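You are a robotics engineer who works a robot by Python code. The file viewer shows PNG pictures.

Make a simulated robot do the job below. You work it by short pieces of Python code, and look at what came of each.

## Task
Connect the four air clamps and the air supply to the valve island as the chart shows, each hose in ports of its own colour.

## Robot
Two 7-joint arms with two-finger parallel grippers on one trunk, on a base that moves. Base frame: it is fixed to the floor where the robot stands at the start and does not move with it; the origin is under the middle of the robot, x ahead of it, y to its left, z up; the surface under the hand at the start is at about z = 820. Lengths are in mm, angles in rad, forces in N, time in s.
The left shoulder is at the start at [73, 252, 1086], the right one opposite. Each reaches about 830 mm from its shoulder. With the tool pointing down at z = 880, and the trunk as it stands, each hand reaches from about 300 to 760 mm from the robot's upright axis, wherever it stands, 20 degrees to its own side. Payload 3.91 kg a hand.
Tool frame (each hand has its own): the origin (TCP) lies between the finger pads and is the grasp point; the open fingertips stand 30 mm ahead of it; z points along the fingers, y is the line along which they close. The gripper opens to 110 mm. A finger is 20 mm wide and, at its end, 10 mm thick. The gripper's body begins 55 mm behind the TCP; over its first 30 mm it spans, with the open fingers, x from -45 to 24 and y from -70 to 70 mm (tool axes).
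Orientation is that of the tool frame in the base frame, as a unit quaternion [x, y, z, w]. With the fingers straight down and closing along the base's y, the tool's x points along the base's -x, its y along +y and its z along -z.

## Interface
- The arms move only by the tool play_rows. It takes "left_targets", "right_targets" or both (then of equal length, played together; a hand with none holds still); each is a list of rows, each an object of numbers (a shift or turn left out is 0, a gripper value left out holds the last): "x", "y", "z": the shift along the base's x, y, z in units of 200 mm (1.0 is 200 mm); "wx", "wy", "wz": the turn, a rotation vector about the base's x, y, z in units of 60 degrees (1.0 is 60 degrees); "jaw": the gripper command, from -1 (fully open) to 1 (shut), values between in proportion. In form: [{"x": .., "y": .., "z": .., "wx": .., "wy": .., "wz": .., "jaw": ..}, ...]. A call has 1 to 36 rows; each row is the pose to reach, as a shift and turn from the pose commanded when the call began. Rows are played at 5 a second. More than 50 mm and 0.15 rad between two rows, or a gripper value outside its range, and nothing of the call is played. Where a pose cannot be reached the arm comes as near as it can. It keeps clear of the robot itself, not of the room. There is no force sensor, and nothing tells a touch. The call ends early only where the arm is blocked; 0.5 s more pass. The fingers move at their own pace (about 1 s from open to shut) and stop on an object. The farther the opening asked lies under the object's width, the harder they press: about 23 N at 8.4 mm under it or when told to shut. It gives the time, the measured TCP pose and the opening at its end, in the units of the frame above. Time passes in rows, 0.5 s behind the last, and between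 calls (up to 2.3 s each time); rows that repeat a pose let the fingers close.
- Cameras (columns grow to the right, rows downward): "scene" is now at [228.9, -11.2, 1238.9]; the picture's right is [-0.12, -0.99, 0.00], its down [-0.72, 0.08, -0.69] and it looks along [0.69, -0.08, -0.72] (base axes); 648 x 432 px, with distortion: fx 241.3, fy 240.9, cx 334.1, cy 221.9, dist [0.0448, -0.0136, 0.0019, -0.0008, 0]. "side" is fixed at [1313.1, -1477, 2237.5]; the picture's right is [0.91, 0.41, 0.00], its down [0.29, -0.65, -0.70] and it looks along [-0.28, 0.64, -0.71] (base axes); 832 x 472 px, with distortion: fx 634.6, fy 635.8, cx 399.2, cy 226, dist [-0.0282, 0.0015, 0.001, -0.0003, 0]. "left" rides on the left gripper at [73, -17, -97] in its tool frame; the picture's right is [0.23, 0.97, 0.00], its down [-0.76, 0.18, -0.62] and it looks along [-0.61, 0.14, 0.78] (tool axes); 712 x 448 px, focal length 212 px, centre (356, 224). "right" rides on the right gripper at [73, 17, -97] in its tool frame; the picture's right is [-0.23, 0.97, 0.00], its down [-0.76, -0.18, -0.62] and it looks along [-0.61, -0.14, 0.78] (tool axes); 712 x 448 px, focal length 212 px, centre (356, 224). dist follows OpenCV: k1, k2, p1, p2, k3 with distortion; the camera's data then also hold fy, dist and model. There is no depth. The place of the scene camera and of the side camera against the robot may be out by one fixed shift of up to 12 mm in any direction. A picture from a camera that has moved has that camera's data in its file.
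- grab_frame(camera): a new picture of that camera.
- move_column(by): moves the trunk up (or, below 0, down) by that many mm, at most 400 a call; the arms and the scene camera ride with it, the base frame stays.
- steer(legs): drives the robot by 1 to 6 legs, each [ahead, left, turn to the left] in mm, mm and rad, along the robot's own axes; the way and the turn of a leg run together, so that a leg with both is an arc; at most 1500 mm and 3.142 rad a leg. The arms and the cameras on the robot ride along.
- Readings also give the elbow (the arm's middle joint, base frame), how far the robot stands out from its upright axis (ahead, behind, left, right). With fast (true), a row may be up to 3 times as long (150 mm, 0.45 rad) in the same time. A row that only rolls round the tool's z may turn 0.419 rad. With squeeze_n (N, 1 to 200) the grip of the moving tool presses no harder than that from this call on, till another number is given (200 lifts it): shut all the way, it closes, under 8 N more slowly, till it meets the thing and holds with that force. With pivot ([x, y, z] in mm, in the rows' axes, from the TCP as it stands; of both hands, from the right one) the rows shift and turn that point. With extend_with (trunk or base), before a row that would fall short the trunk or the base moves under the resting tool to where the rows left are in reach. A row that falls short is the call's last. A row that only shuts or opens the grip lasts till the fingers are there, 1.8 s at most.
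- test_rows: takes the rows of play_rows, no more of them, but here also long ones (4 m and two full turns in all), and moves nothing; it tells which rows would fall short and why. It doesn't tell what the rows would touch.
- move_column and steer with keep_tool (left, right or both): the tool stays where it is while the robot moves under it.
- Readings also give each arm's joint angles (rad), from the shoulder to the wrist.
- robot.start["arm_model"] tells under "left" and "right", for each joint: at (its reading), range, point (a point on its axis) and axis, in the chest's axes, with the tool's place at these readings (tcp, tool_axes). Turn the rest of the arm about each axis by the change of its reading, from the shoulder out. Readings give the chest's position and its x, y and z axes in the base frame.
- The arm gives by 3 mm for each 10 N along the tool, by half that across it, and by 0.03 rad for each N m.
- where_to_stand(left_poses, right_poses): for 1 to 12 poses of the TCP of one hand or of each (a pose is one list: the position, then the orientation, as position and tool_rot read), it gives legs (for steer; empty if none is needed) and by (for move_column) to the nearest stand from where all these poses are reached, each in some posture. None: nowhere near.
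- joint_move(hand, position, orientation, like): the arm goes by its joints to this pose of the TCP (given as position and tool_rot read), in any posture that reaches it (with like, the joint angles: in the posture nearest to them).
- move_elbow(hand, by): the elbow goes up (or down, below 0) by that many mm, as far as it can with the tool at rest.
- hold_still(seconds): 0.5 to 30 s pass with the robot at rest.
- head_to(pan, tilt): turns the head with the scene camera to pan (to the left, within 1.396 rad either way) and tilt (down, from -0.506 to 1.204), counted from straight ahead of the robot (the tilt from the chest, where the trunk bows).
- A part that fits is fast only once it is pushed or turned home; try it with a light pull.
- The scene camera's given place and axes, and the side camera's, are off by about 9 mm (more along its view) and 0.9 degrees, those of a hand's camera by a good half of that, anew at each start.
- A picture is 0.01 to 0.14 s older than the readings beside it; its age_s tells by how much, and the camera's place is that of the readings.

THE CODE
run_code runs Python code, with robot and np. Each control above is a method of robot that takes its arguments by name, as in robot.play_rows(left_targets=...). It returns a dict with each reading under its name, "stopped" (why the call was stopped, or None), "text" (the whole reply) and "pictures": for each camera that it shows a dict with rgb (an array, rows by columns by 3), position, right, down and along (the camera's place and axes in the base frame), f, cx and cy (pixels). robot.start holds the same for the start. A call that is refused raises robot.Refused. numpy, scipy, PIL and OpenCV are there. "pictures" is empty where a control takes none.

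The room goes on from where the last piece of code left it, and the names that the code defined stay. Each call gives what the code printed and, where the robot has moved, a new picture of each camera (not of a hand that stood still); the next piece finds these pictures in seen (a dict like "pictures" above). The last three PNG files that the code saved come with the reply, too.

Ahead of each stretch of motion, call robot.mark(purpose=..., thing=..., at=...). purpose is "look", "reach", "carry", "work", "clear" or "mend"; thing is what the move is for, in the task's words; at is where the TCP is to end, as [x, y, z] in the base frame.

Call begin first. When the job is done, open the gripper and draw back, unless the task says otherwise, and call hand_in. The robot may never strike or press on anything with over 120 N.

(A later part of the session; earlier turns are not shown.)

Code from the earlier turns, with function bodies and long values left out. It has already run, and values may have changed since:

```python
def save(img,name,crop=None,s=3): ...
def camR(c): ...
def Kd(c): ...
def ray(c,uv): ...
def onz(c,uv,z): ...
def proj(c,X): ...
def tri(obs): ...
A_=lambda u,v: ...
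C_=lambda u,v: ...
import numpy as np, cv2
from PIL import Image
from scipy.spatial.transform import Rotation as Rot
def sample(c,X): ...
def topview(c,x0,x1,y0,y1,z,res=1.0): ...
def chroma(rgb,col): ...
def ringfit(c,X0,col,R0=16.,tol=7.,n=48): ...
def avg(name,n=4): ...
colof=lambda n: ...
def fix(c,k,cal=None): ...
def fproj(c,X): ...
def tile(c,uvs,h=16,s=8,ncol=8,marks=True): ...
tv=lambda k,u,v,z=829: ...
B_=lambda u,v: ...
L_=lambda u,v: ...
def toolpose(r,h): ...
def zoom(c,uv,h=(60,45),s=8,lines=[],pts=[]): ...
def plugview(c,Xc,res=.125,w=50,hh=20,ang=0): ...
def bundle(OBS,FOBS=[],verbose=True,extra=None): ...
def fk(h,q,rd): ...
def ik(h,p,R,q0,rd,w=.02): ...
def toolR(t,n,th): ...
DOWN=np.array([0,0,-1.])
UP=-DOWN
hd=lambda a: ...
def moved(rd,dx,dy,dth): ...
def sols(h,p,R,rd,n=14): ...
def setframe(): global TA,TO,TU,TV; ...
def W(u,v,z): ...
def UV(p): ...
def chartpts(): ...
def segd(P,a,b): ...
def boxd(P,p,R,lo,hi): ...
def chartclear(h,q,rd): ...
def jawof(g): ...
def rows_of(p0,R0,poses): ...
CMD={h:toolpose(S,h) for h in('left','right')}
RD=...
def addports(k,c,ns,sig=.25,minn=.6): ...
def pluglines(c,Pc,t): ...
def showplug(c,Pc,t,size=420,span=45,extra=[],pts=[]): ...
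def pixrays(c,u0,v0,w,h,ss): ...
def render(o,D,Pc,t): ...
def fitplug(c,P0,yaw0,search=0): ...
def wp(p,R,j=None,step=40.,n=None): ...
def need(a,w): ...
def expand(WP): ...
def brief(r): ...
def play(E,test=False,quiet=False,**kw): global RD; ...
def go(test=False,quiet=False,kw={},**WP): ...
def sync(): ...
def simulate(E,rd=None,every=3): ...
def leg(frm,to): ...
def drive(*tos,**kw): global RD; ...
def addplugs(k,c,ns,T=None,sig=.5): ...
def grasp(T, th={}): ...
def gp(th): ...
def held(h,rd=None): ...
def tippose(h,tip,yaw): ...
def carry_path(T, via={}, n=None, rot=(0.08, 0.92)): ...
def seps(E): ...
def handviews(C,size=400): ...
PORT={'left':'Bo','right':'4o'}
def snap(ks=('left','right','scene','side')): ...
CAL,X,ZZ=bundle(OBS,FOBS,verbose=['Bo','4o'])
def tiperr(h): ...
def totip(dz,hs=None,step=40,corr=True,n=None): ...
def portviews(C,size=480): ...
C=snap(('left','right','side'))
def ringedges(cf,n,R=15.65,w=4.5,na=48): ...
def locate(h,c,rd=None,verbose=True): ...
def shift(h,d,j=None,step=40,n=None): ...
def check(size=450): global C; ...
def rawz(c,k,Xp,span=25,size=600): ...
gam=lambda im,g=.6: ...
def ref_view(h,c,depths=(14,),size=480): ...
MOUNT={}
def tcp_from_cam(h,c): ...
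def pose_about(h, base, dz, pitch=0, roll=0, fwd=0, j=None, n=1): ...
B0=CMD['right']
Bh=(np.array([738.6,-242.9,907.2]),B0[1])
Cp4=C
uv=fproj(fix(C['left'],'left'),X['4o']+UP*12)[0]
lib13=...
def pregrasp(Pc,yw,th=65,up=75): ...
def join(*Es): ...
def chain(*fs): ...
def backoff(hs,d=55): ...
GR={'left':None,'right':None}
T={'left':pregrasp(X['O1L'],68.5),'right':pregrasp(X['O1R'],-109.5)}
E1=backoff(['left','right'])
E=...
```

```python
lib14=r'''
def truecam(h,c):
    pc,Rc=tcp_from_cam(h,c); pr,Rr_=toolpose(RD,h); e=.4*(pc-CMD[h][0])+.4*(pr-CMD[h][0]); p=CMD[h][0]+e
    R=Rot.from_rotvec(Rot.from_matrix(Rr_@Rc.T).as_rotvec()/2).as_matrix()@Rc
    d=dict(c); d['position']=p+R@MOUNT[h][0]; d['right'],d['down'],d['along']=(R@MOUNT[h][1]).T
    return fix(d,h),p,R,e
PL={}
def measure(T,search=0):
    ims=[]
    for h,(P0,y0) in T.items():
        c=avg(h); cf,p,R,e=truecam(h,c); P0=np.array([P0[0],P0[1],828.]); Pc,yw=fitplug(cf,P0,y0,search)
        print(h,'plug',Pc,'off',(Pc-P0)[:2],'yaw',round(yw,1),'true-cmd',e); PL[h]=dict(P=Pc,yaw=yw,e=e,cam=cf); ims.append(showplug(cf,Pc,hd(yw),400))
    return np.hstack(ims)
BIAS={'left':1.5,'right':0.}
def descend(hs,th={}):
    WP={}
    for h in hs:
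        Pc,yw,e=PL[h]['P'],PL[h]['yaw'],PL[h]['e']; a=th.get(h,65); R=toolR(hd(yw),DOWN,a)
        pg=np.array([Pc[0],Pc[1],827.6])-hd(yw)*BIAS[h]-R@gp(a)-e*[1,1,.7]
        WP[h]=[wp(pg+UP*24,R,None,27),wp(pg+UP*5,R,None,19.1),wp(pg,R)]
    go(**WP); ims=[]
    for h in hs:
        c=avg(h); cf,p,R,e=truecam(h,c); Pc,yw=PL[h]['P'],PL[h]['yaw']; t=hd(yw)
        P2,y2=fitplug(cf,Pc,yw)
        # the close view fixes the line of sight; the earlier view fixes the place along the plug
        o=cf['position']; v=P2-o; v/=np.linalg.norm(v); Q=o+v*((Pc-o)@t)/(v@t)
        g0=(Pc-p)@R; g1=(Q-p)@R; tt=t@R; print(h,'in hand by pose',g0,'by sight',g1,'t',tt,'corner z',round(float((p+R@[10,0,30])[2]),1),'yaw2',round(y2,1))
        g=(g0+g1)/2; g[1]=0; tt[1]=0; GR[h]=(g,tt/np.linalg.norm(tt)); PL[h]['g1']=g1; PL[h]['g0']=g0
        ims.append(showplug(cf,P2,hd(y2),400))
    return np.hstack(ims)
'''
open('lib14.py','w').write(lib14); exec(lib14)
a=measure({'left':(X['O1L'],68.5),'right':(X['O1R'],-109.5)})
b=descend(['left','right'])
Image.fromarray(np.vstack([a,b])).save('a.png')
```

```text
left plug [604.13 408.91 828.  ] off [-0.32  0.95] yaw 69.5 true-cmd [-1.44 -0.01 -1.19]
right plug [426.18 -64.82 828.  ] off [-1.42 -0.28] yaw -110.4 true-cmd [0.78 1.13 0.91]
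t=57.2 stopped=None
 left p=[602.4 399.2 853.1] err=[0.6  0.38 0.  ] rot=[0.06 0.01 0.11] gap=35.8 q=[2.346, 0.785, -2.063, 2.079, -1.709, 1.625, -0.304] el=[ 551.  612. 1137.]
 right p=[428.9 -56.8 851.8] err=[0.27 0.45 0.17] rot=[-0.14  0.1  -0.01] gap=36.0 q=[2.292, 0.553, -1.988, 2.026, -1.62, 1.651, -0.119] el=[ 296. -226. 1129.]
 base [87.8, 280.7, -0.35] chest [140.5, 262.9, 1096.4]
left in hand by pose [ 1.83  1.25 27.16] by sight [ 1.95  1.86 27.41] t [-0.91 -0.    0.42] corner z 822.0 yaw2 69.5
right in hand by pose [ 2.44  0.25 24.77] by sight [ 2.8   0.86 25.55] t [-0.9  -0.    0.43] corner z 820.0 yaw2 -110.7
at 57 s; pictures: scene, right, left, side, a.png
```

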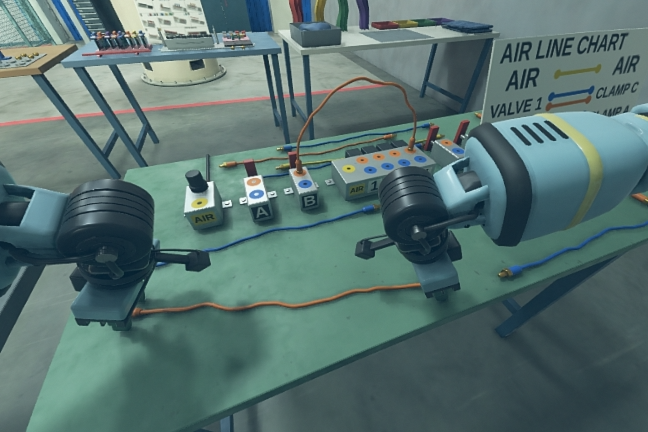

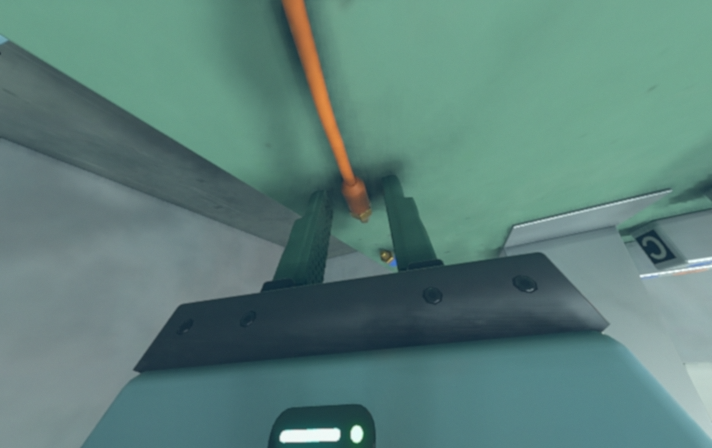

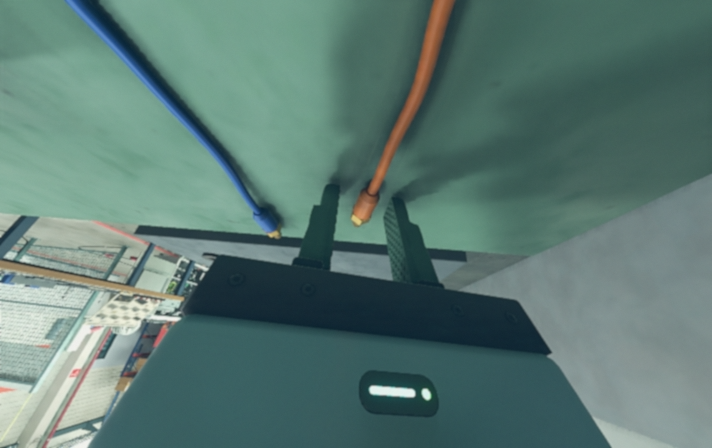

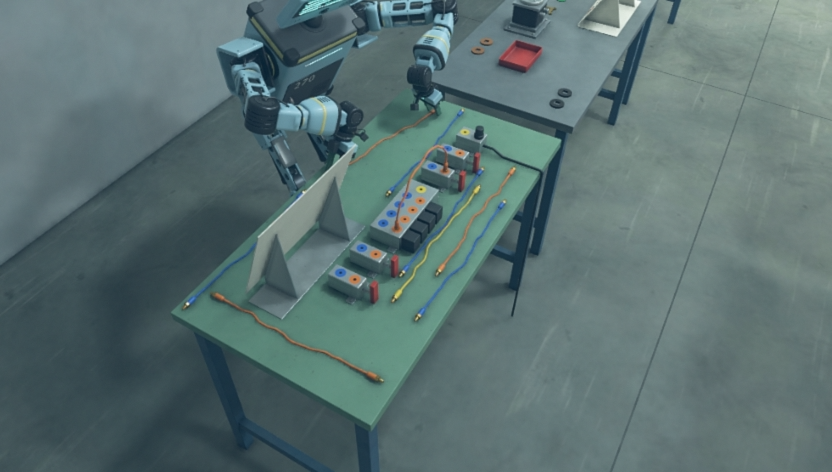

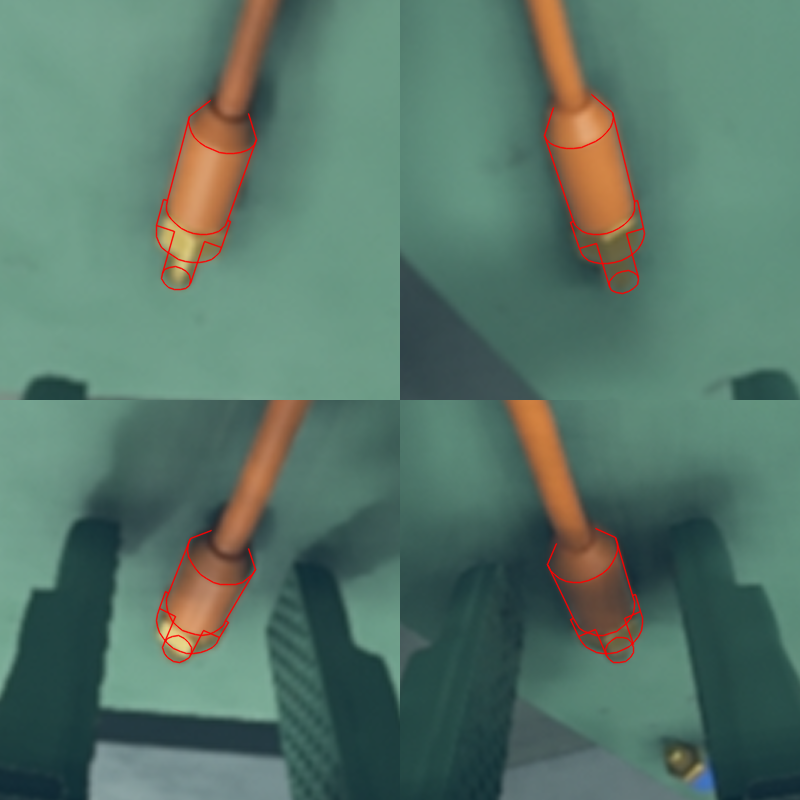

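```python
lib15=r'''
DONE=['Bo','4o']
def obst():
    O={}
    def box(u0,u1,v0,v1,z0,z1,d=8):
        return np.array([W(u,v,z) for u in np.linspace(u0,u1,max(2,int((u1-u0)/d)+1)) for v in np.linspace(v0,v1,max(2,int((v1-v0)/d)+1)) for z in np.linspace(z0,z1,max(1,int((z1-z0)/d)+1))])
    O['blocks']=np.vstack([box(-23,71,-171,75,875,875)]+[box(-21,69,v-20,v+20,875,875) for v in(277,167,-263,-373)]+[box(-14,86,361,421,875,875),box(71,116,-165,20,870,870)])
    O['lever']=np.vstack([box(102,118,v-10,v+10,840,897) for v in(277,167,-263,-373)])
    O['knob']=box(50,80,376,406,875,914,6)
    O['plugs']=np.array([X[n]+UP*z+7*hd(a) for n in DONE for z in range(4,50,6) for a in range(0,360,60)])
    return O
def handclear(h,p,R,gap=15,O=None):
    O=O or obst(); g=gap/2; out={}
    B=[([-45,-70,-85],[24,70,-55]),([-50,-65,-125],[30,65,-85]),([-10,-g-10,0],[10,g+10,30]),([-11,-g-18,-55],[11,g+18,3])]
    for k,Pn in O.items(): out[k]=[round(boxd(Pn,p,R,lo,hi)) for lo,hi in B]
    return out
def pathclear(E,gap=15):
    O=obst()
    for h in E:
        w={}
        for p,R,j in E[h]:
            for k,v in handclear(h,p,R,gap,O).items(): w[k]=np.minimum(w.get(k,[999]*4),v).tolist()
        print(h,w)
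def close(hs,dz={}):
    go(quiet=True,**{h:[shift(h,[0,0,dz.get(h,0)],1.0,n=1)] for h in hs})
    for h in hs:
        if dz.get(h): GR[h]=(GR[h][0]-(UP*dz[h])@CMD[h][1],GR[h][1])
        print(h,'gap',RD[h+'_finger_gap'],GR[h][0])
'''
open('lib15.py','w').write(lib15); exec(lib15)
close(['left','right'],{'left':-1.})
PORT={'left':'Ao','right':'2o'}
for yl in(-25,-32,-38):
    p,R=tippose('left',X['Ao']-UP*14,TA+yl); q,e=ik('left',p,R,np.array([2.05,.5,-1.7,1.7,-2.7,.9,1.4]),RD); print(yl,round(e,2),q,fk('left',q,RD)[2][3].round(),handclear('left',p,R,30))
for yl in(-10,-20,-28):
    p,R=tippose('right',X['2o']-UP*14,TA+yl); q,e=ik('right',p,R,np.array([2.05,.45,-1.75,1.3,-2.7,.9,1.6]),RD); print(yl,round(e,2),q,chartclear('right',q,RD),handclear('right',p,R,30))
```

```text
left gap 15.9 [ 1.47 -0.   26.38]
right gap 15.8 [ 2.62  0.   25.16]
-25 0.29 [ 2.08  0.6  -1.83  1.7  -2.84  0.87  1.55] [ 572.  549. 1070.] {'blocks': [11, 29, 7, 18], 'lever': [121, 151, 39, 64], 'knob': [42, 71, 67, 58], 'plugs': [111, 141, 78, 85]}
-32 0.0 [ 1.99  0.66 -1.72  1.69 -2.83  0.73  1.38] [ 566.  569. 1050.] {'blocks': [11, 21, 7, 18], 'lever': [117, 147, 36, 60], 'knob': [31, 59, 64, 52], 'plugs': [121, 150, 79, 90]}
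-38 0.0 [ 2.01  0.69 -1.75  1.67 -2.78  0.58  1.3 ] [ 565.  578. 1056.] {'blocks': [11, 19, 7, 18], 'lever': [113, 143, 34, 56], 'knob': [21, 48, 63, 47], 'plugs': [129, 158, 81, 94]}
-10 0.0 [ 2.06  0.55 -1.81  1.37 -2.77  0.73  1.49] {'up': 212, 'fore': 35, 'wrist': 74, 'body': 81, 'cam': 104} {'blocks': [13, 42, 5, 16], 'lever': [170, 192, 186, 182], 'knob': [348, 355, 395, 385], 'plugs': [82, 112, 64, 63]}
-20 0.0 [ 2.05  0.47 -1.8   1.34 -2.77  0.94  1.58] {'up': 197, 'fore': 55, 'wrist': 103, 'body': 91, 'cam': 115} {'blocks': [10, 28, 6, 16], 'lever': [154, 172, 186, 178], 'knob': [330, 334, 391, 372], 'plugs': [96, 125, 64, 69]}
-28 0.0 [ 2.04  0.4  -1.79  1.29 -2.76  1.08  1.63] {'up': 185, 'fore': 70, 'wrist': 123, 'body': 103, 'cam': 125} {'blocks': [10, 19, 6, 16], 'lever': [141, 155, 182, 173], 'knob': [315, 313, 389, 362], 'plugs': [106, 118, 64, 74]}
at 58 s; pictures: scene, right, left, side
```

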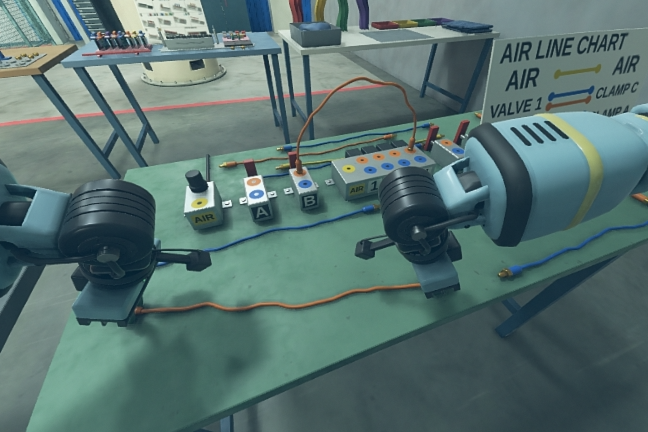

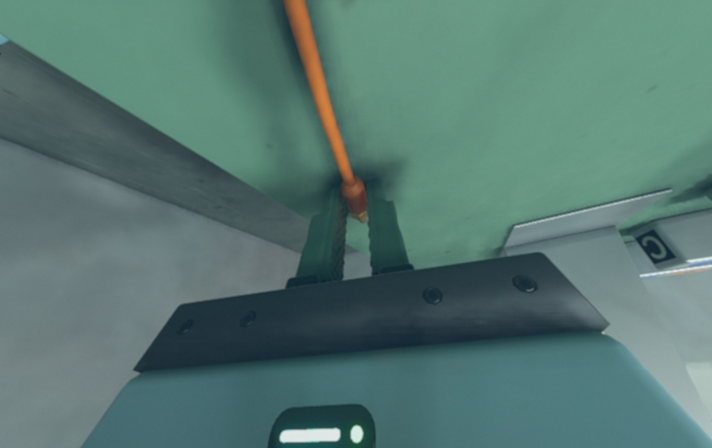

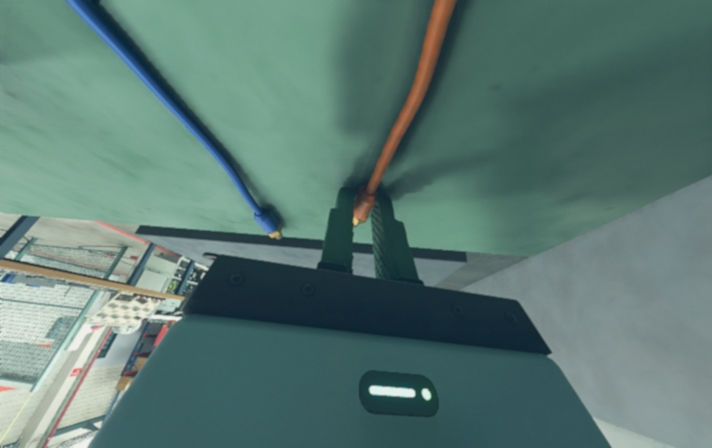

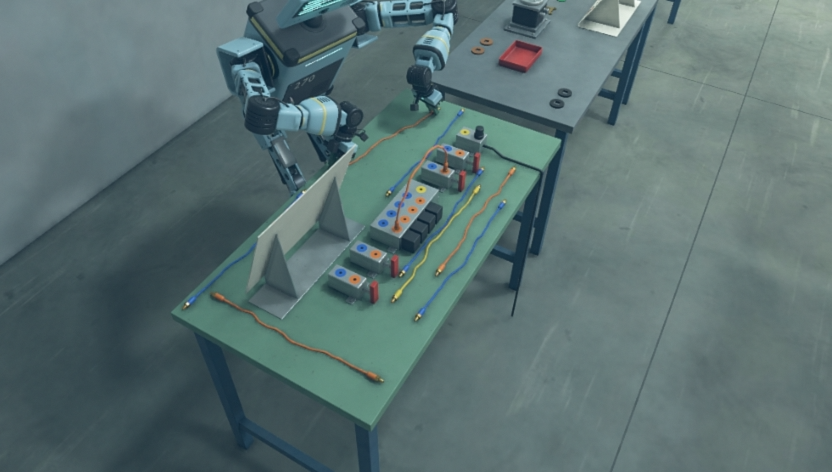

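```python
YW={'left':TA-37,'right':TA-22}
T={h:tippose(h,X[PORT[h]]+UP*12,YW[h]) for h in PORT}
E=carry_path(T,dict(left=[W(-140,450,915),W(-50,350,975),W(30,290,955)],right=[W(-250,25,915),W(-110,0,975),W(20,-40,955)]),rot=(.1,.85))
seps(E); simulate(E,every=2); pathclear(E)
Et=chain(lambda:E,lambda:expand({h:[shift(h,[0,0,-35],n=2)] for h in PORT}))
if play(Et,test=True):
    robot.mark(purpose='carry',thing='orange hose (valve 2 to clamp A)',at=T['right'][0].round(1).tolist())
    play(E); check()
```

```text
plug sep [499. 481. 458. 426. 388. 355. 337. 331. 329. 327. 325.] min wrist 312 min cam 258
left ik err 0.0 end q [ 1.86  0.7  -1.46  1.7  -2.65  0.7   1.03] elbow [ 559.  583. 1024.] chart {'up': 730, 'fore': 523, 'wrist': 449, 'body': 410, 'cam': 439}
right ik err 0.0 end q [ 2.01  0.48 -1.66  1.36 -2.77  1.02  1.47] elbow [ 317. -204. 1055.] chart {'up': 196, 'fore': 61, 'wrist': 85, 'body': 53, 'cam': 107}
left {'blocks': [37, 45, 33, 44], 'lever': [125, 155, 46, 68], 'knob': [32, 59, 70, 58], 'plugs': [136, 166, 86, 99]}
right {'blocks': [36, 48, 31, 42], 'lever': [155, 174, 194, 186], 'knob': [326, 329, 391, 378], 'plugs': [108, 132, 71, 77]}
24 rows: every row is in reach
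t=62.8 stopped=None
 left p=[783.1 173.1 932.6] err=[-0.12 -0.01  2.82] rot=[ 0.07 -0.17 -0.14] gap=15.9 q=[1.92, 0.707, -1.534, 1.709, -2.66, 0.681, 1.089] el=[ 562.  583. 1035.]
 right p=[ 745.  -153.8  928.4] err=[0.73 1.18 0.13] rot=[0.12 0.2  0.14] gap=15.8 q=[2.033, 0.478, -1.684, 1.36, -2.751, 1.016, 1.482] el=[ 320. -202. 1058.]
 base [87.8, 280.7, -0.35] chest [141.5, 261.8, 1096.6]
left true-cmd [-1.26 -0.79  1.17]  tip [-1.37 -0.72 13.1 ] gap 15.9
right true-cmd [0.07 0.67 1.06]  tip [-0.07  0.82 12.95] gap 15.8
at 63 s; pictures: scene, right, left, side, a.png
```

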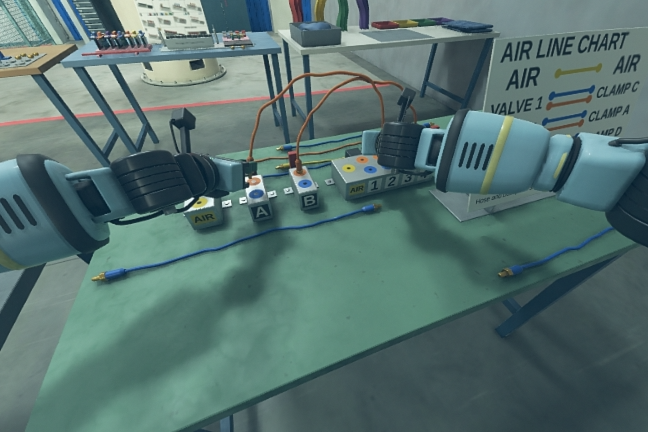

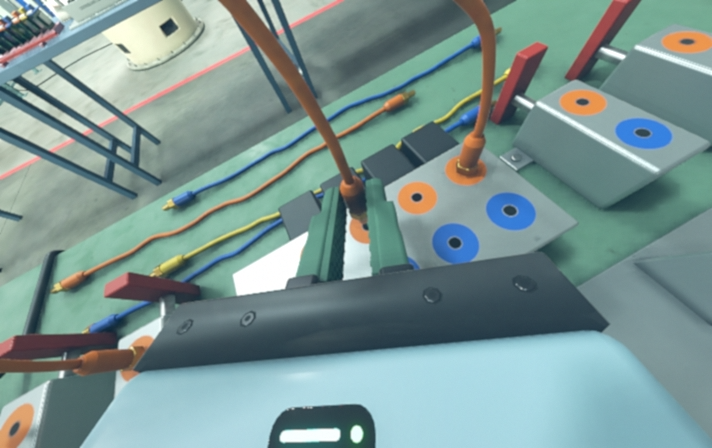

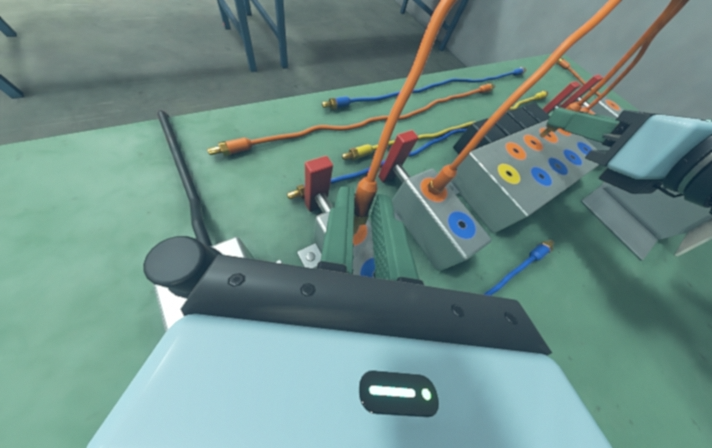

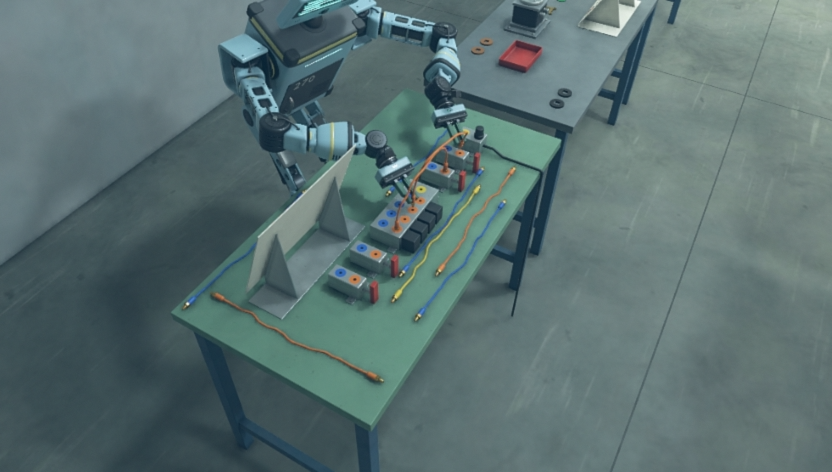

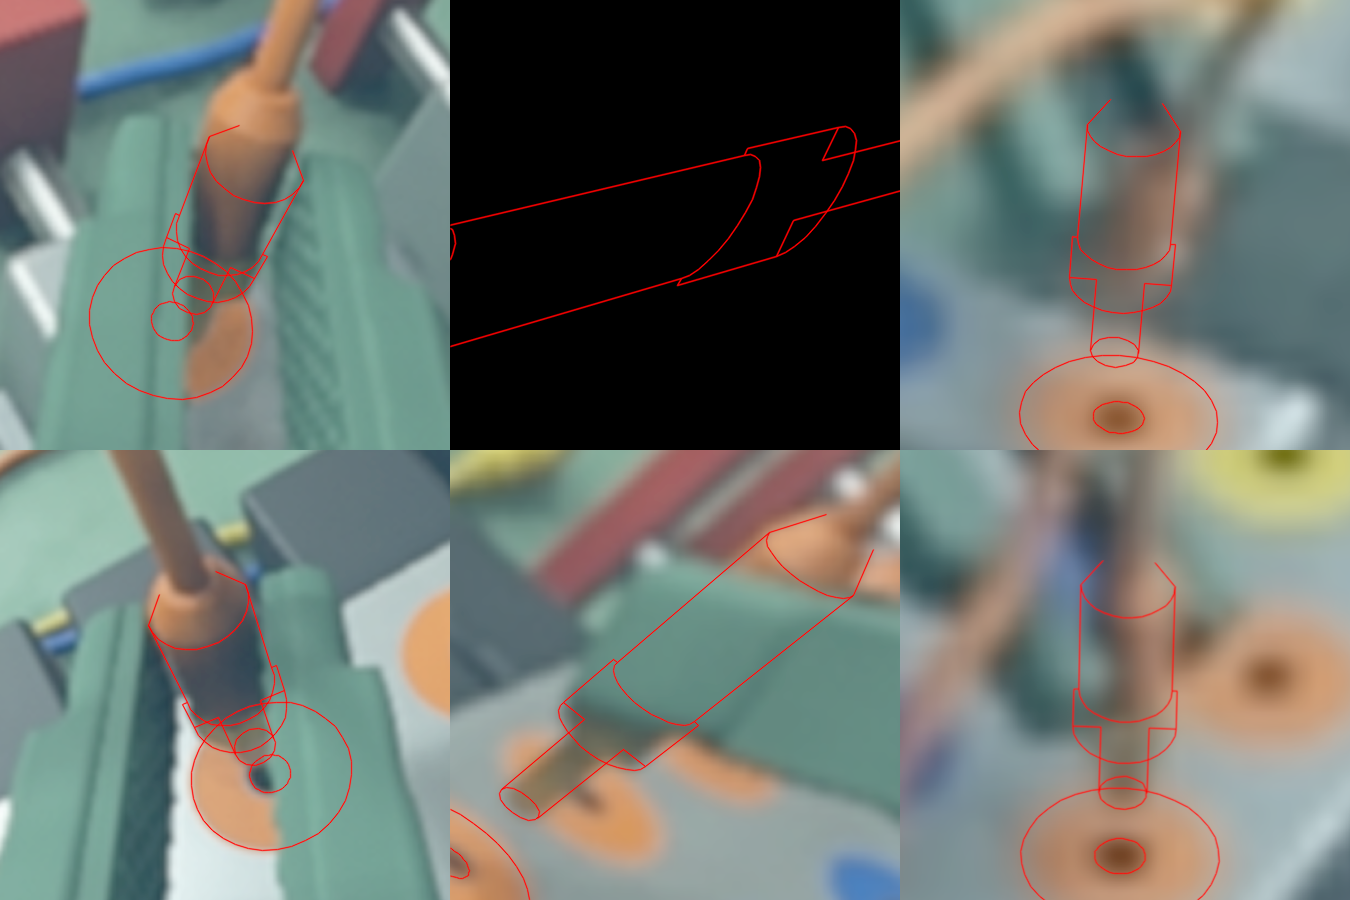

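```python
def pivoted(h,ang,ds=0,G=None):
    g,t=G or GR[h]; pv=g+11*t; Q=Rot.from_rotvec([0,np.radians(-ang),0]).as_matrix(); t2=Q@t; return pv-(11-ds)*t2,t2
sC=avg('scene')
p,R,cf=locate('left',C['left'],verbose=False); rows=[]
for k in(cf,fix(sC,'scene'),fix(C['side'],'side')):
    ims=[]
    for ang in(12,20,28):
        g,t=pivoted('left',ang); ims.append(showplug(k,p+R@g,R@t,460,35))
    rows.append(np.hstack(ims))
print(R@pivoted('left',20)[1])
Image.fromarray(gam(np.vstack(rows),.7)).save('a.png')
```

```text
[-0.25  0.24 -0.94]
at 63 s; pictures: a.png
```

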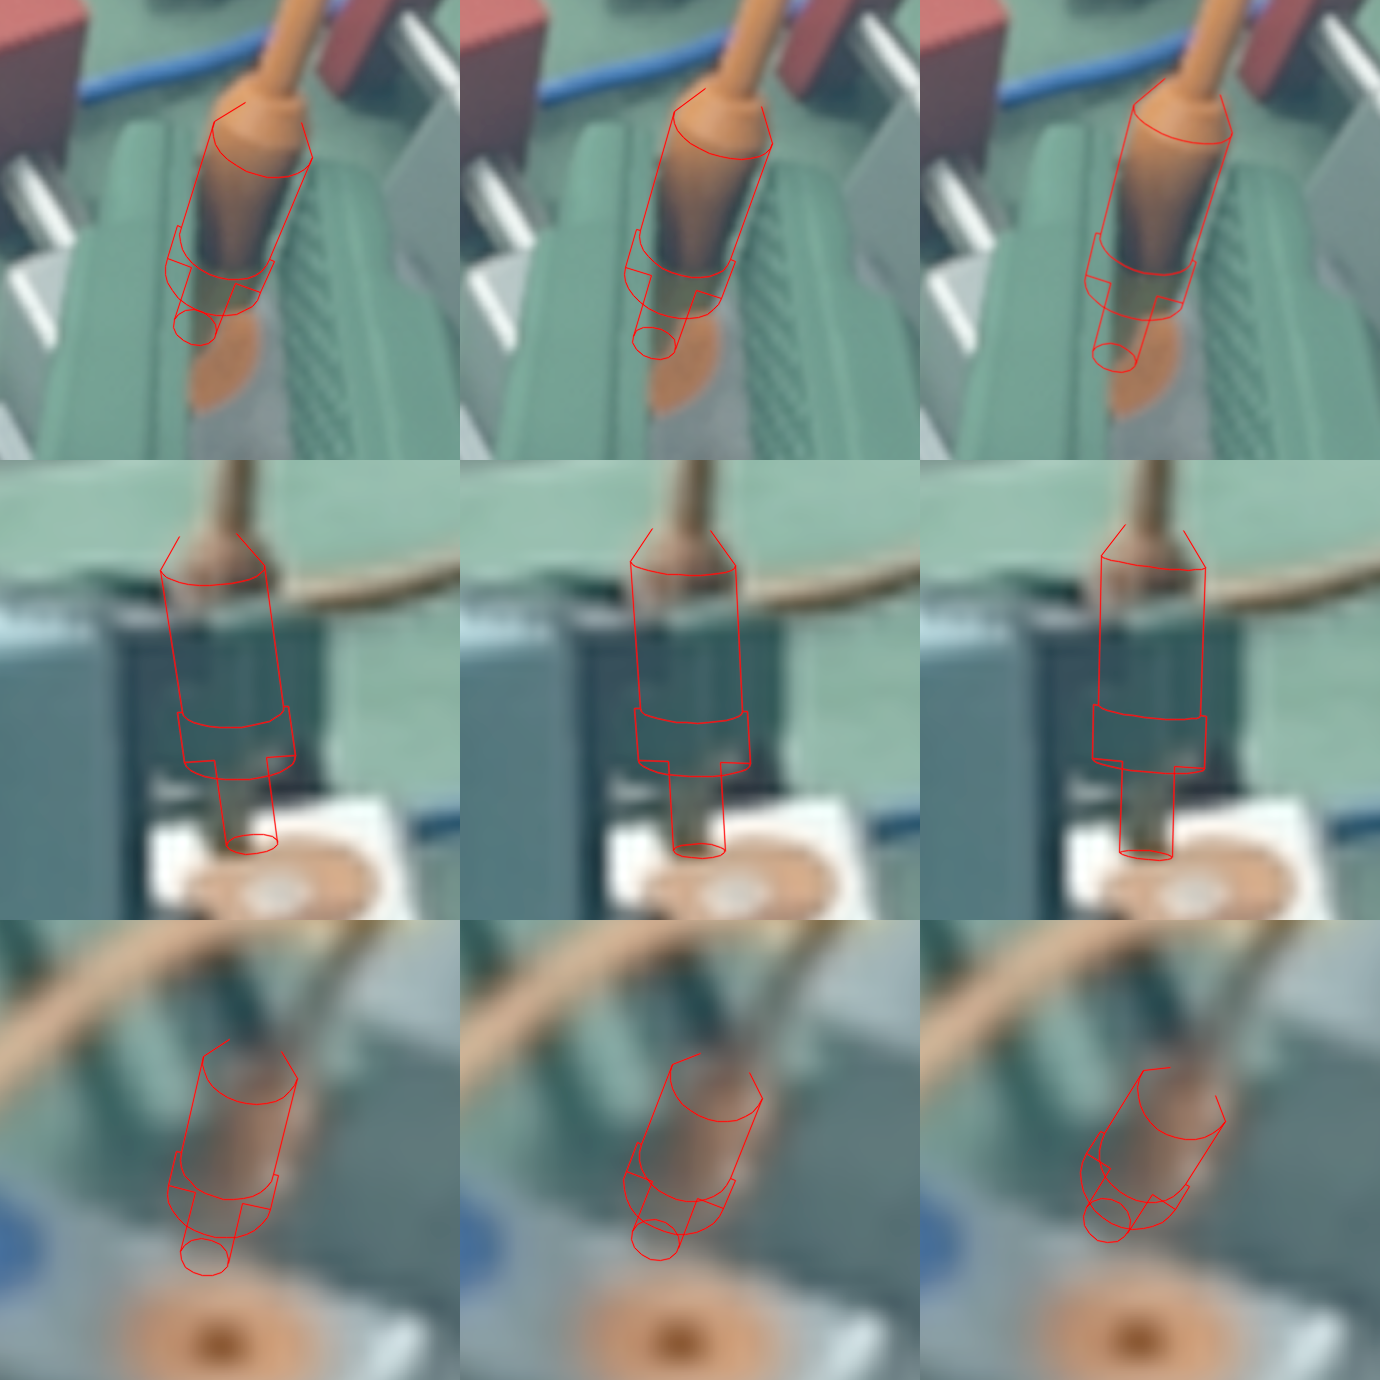

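```python
p,R,cf=locate('left',C['left'],verbose=False); e=p-CMD['left'][0]
g,t=pivoted('left',21); tip=p+R@(g+33*t); nL=hd(YW['left'])
d1=X['Ao']+.6*nL-tip; print('tip now',tip-X['Ao'],d1)
tip0=p+R@(GR['left'][0]+33*GR['left'][1]); d2=X['Ao']-tip0; print(d2)
robot.mark(purpose='work',thing='orange hose into clamp A',at=(CMD['left'][0]+d2-UP*12).round(1).tolist())
go(left=[shift('left',d1+UP*4,n=2),shift('left',d1-UP*2,n=2),shift('left',d1-UP*2,n=1)])
p,R,cf=locate('left',avg('left'),verbose=False); print('true-cmd',p-CMD['left'][0],'tip',p+R@(g+33*t)-X['Ao'])
def tiltviews(h,angs,size=440):
    p,R,cf=locate(h,avg(h),verbose=False); rows=[]; ex=[[X[PORT[h]]+r*hd(a) for a in range(0,361,10)] for r in(4,15.6)]
    for k in(cf,fix(avg('scene'),'scene'),fix(avg('side'),'side')):
        rows.append(np.vstack([showplug(k,p+R@pivoted(h,a)[0],R@pivoted(h,a)[1],size,35,ex) for a in angs]))
    Image.fromarray(gam(np.hstack(rows),.7)).save('a.png')
tiltviews('left',[21],480)
```

```text
tip now [-7.09  4.7  14.58] [  7.52  -5.11 -14.58]
[  1.37   0.72 -13.1 ]
t=64.2 stopped=None
 left p=[788.6 167.8 913.9] err=[-2.14 -0.19  0.7 ] rot=[ 0.01 -0.05 -0.22] gap=15.9 q=[1.88, 0.677, -1.539, 1.649, -2.7, 0.641, 1.101] el=[ 561.  572. 1031.]
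 right p=[ 744.8 -153.6  928.9] err=[0.53 1.38 0.63] rot=[0.15 0.19 0.29] gap=15.8 q=[2.025, 0.475, -1.686, 1.354, -2.756, 1.011, 1.487] el=[ 316. -202. 1061.]
 base [87.8, 280.7, -0.35] chest [140.8, 263.9, 1100.0]
true-cmd [-2.02 -1.91  0.21] tip [-0.31 -1.68 -2.92]
at 65 s; pictures: scene, left, side, a.png
```

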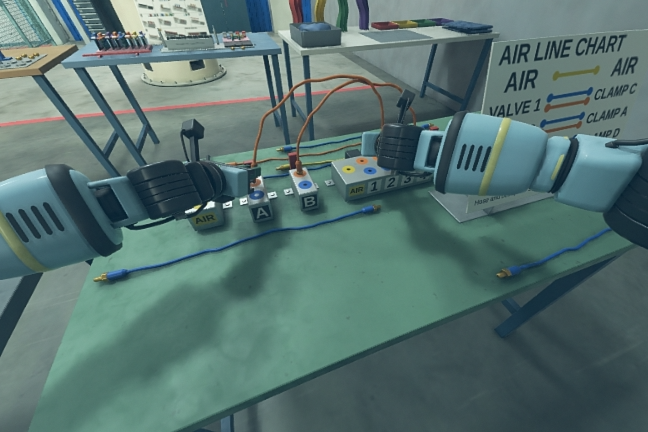

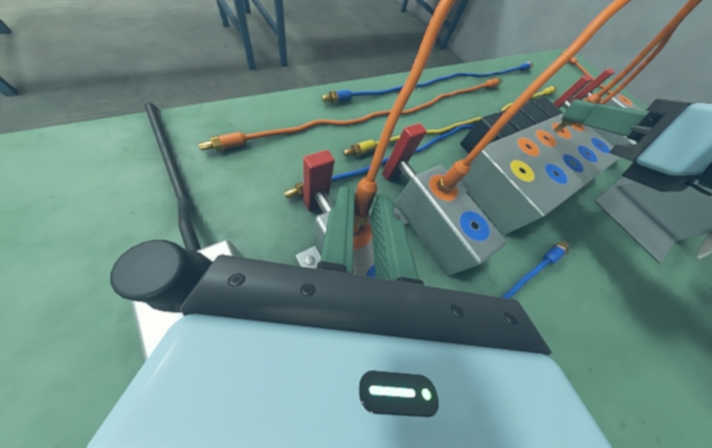

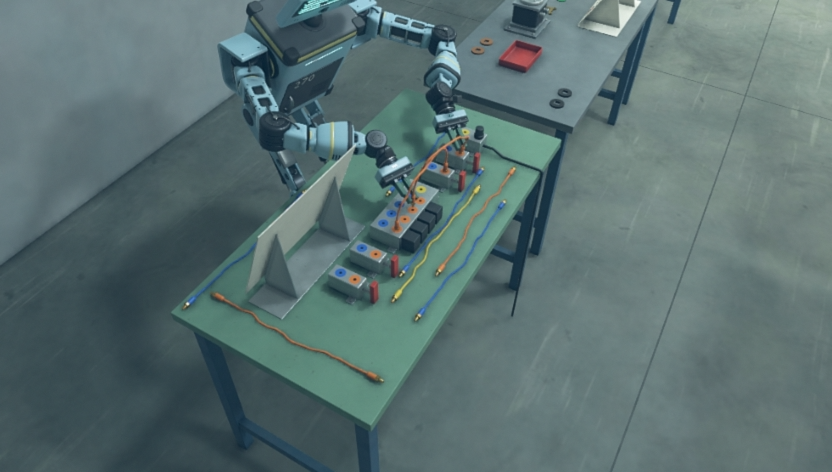

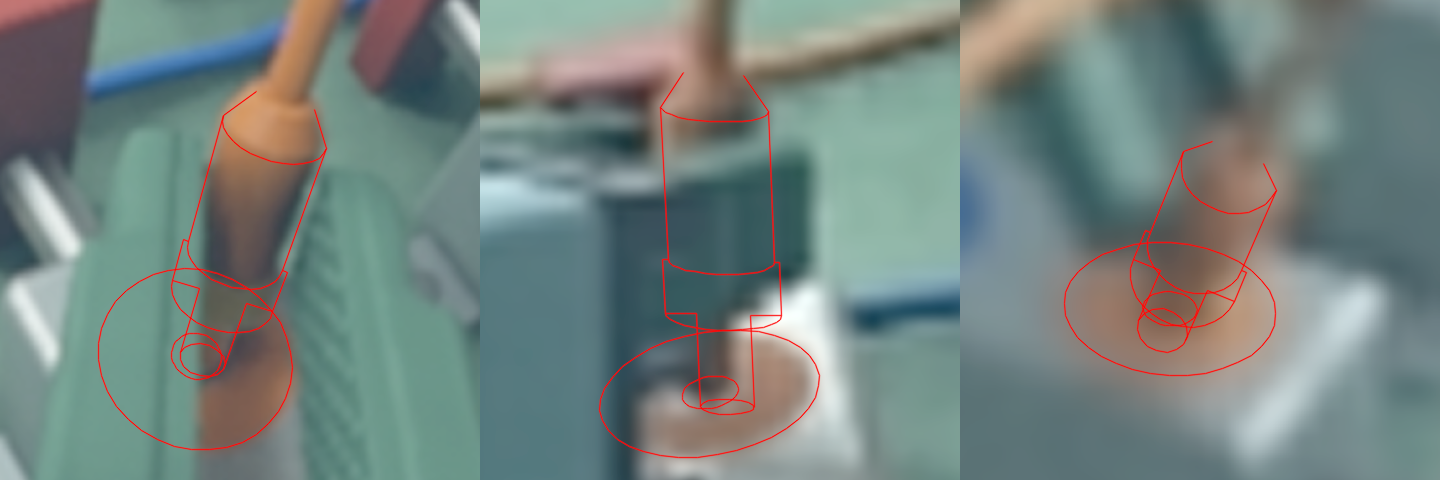

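```python
tip0=p+R@(GR['left'][0]+33*GR['left'][1]); print(tip0-X['Ao'])
d=X['Ao']-tip0+UP*-5
go(left=[shift('left',d*[.5,.5,0]+UP*.3,n=2),shift('left',d,n=2)])
p,R,cf=locate('left',avg('left'),verbose=False); print('true-cmd',p-CMD['left'][0],'tip',p+R@(GR['left'][0]+33*GR['left'][1])-X['Ao'])
tiltviews('left',[0],480)
```

```text
[ 5.41 -7.11 -4.38]
t=65.7 stopped=None
 left p=[782.9 174.4 915. ] err=[-2.43 -0.7   2.42] rot=[-0.04 -0.09 -0.4 ] gap=15.9 q=[1.869, 0.7, -1.531, 1.684, -2.714, 0.651, 1.108] el=[ 559.  583. 1028.]
 right p=[ 744.7 -153.7  928.8] err=[0.43 1.28 0.53] rot=[0.15 0.19 0.29] gap=15.8 q=[2.023, 0.475, -1.686, 1.354, -2.758, 1.011, 1.487] el=[ 316. -202. 1061.]
 base [87.8, 280.7, -0.35] chest [140.8, 263.9, 1100.0]
true-cmd [-2.11 -2.37  1.31] tip [-0.06 -0.58 -3.84]
at 66 s; pictures: scene, left, side, a.png
```

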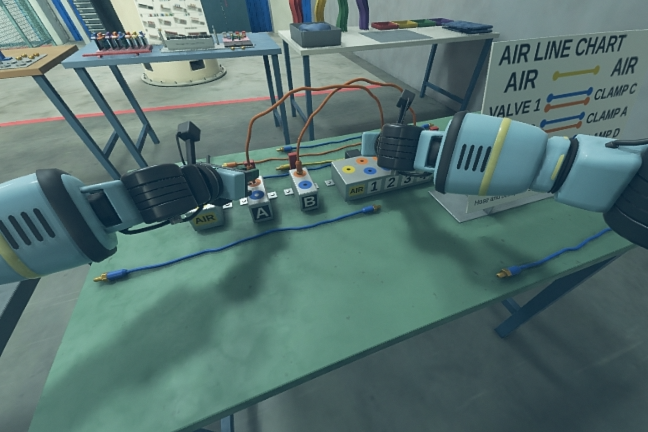

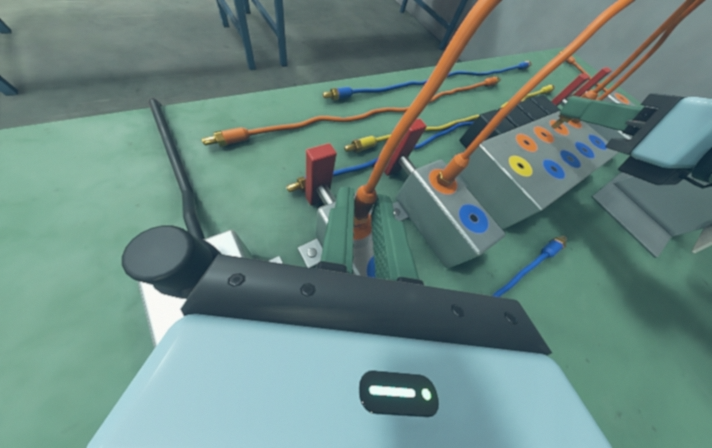

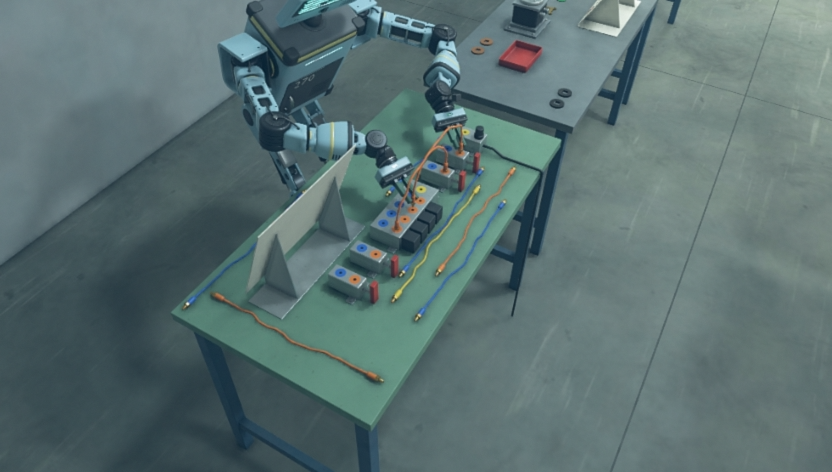

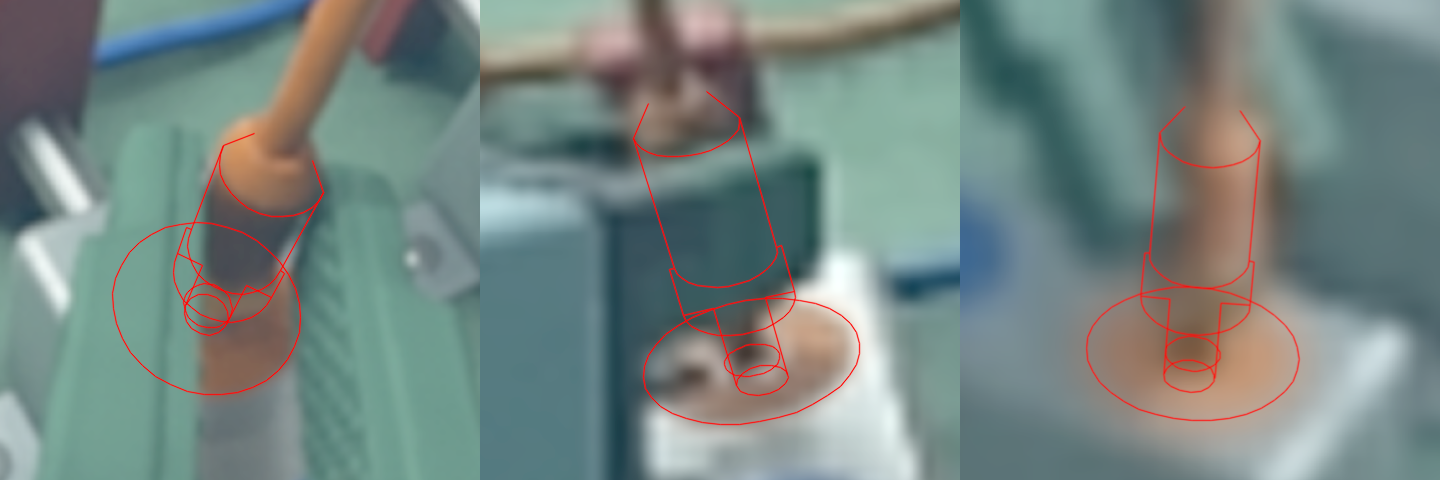

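```python
lib16=r'''
HOME={}; DEP={}
NB={'left':.5,'right':-.6}
def loc(h,c=None):
    p,R,cf=locate(h,c or avg(h),verbose=False); return p,R,cf,p+R@(GR[h][0]+33*GR[h][1])-X[PORT[h]]
def press(hs,deep=10.5,lat={}):
    WP={}
    for h in hs:
        p,R,cf,te=loc(h); nn=R[:,2]*[1,1,0]; nn/=np.linalg.norm(nn)
        d=-te+UP*-12+(nn*NB[h] if h not in lat else lat[h]); B=(CMD[h][0]+d,CMD[h][1]); HOME[h]=B; DEP[h]={'base':(p-CMD[h][0])[2]}
        WP[h]=[pose_about(h,B,min(15,te[2]+12),n=2),pose_about(h,B,min(4,te[2]+12),.1,n=3),pose_about(h,B,-deep,1.2,0,.7,n=3),pose_about(h,B,-deep,1.2,0,.7,n=2)]
    go(quiet=True,**WP)
    for h in hs:
        p,R,cf,te=loc(h); DEP[h]['press']=te[2]; print(h,'pressed: tip',te,'lag',round(float((p-CMD[h][0])[2]-DEP[h]['base']),1),'gap',RD[h+'_finger_gap'],'q5',RD[h+'_joint angles'][4])
def pull(hs,net=4.3):
    WP={}
    for h in hs:
        B=(HOME[h][0]+UP*(DEP[h]['press']+12),HOME[h][1]); DEP[h]['B']=B
        WP[h]=[pose_about(h,B,0,0,n=2),pose_about(h,B,net,-.3,n=2)]
    go(quiet=True,**WP); ok=True
    for h in hs:
        p,R,cf,te=loc(h); rise=te[2]-DEP[h]['press']; ok&=rise<.9
        print(h,'pulled: tip',te,'rise',round(float(rise),2),'lag',round(float((p-CMD[h][0])[2]-DEP[h]['base']),1),'gap',RD[h+'_finger_gap'])
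    return ok
def seatview(hs,size=450):
    ims=[]
    for h in hs:
        p,R,cf=locate(h,avg(h),verbose=False); Xp=X[PORT[h]]
        ims.append(showplug(cf,Xp+UP*21,DOWN,size,32,[[Xp+15.6*hd(a) for a in range(0,361,10)]]))
    return gam(np.hstack(ims),.7)
'''
open('lib16.py','w').write(lib16); exec(lib16)
robot.mark(purpose='work',thing='orange hose into valve 2 and clamp A',at=(CMD['right'][0]-UP*25).round(1).tolist())
press(['left','right'])
Image.fromarray(seatview(['left','right'])).save('a.png')
```

```text
left pressed: tip [ -0.08  -0.82 -14.82] lag 7.3 gap 15.9 q5 -2.728
right pressed: tip [ -0.16   0.06 -13.73] lag 8.2 gap 15.8 q5 -2.813
at 68 s; pictures: scene, right, left, side, a.png
```

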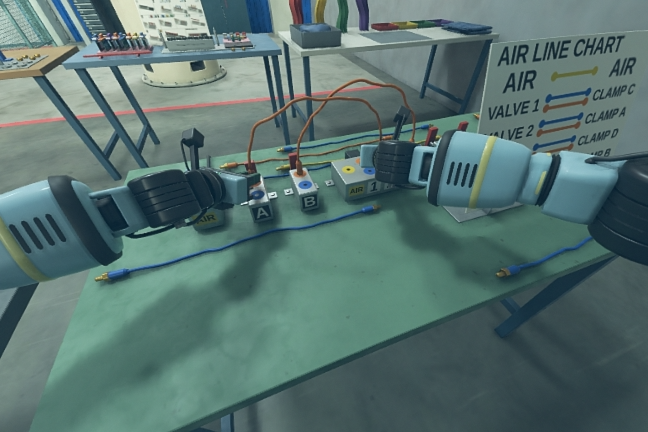

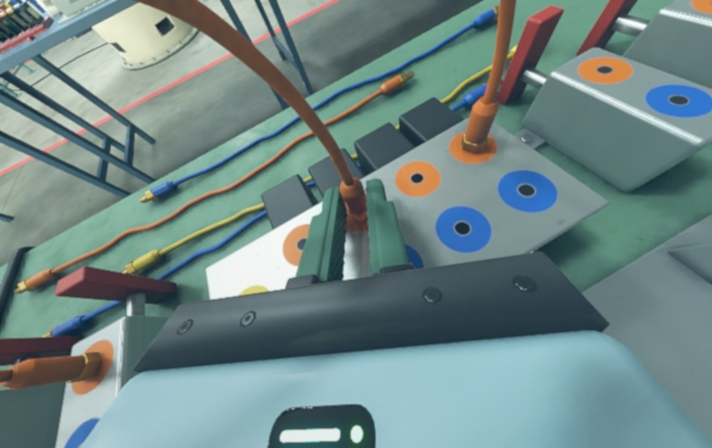

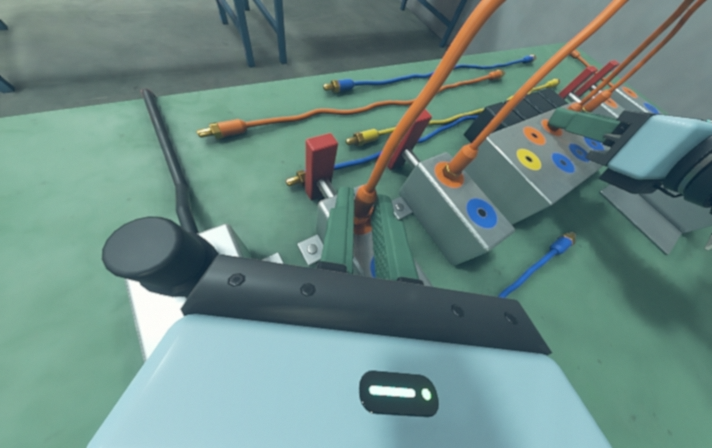

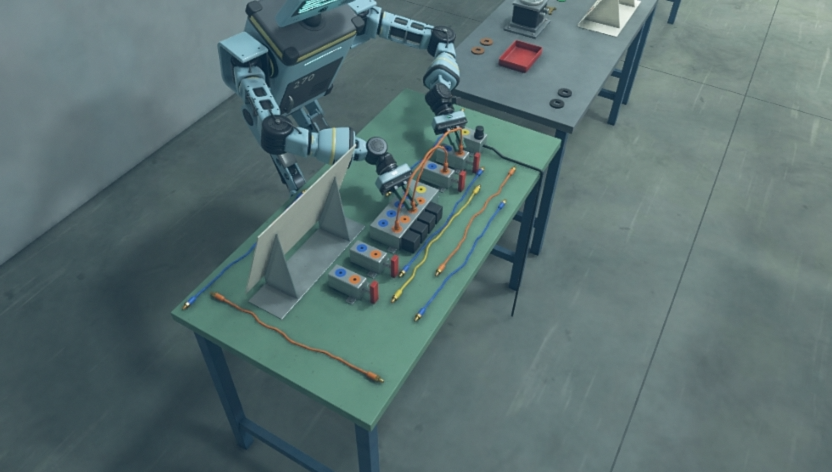

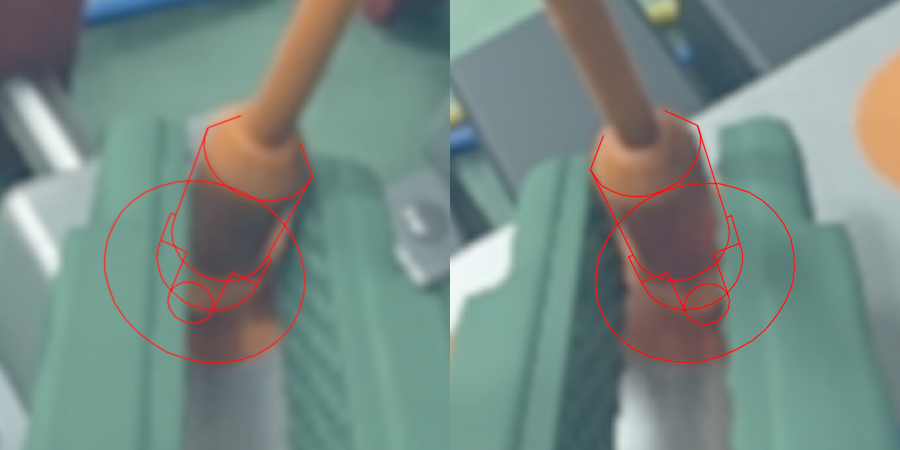

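```python
print(pull(['left','right']))
def seatcmp(items,size=400,zc=21):
    ims=[]
    for k,c,n in items:
        cf=locate(k,c,verbose=False)[2] if k in('left','right') else fix(c,k)
        ims.append(showplug(cf,X[n]+UP*zc,DOWN,size,32,[[X[n]+15.6*hd(a) for a in range(0,361,10)]]))
    return gam(np.hstack(ims),.7)
C=snap(('left','right'))
Image.fromarray(np.vstack([seatcmp([('right',C['right'],'4o'),('right',C['right'],'Bo'),('left',C['left'],'Bo')],480)])).save('a.png')
```

```text
left pulled: tip [ -0.08  -1.26 -15.35] rise -0.53 lag -4.6 gap 15.9
right pulled: tip [ -0.22   0.11 -13.69] rise 0.04 lag -4.1 gap 15.8
True
at 69 s; pictures: scene, side, a.png
```

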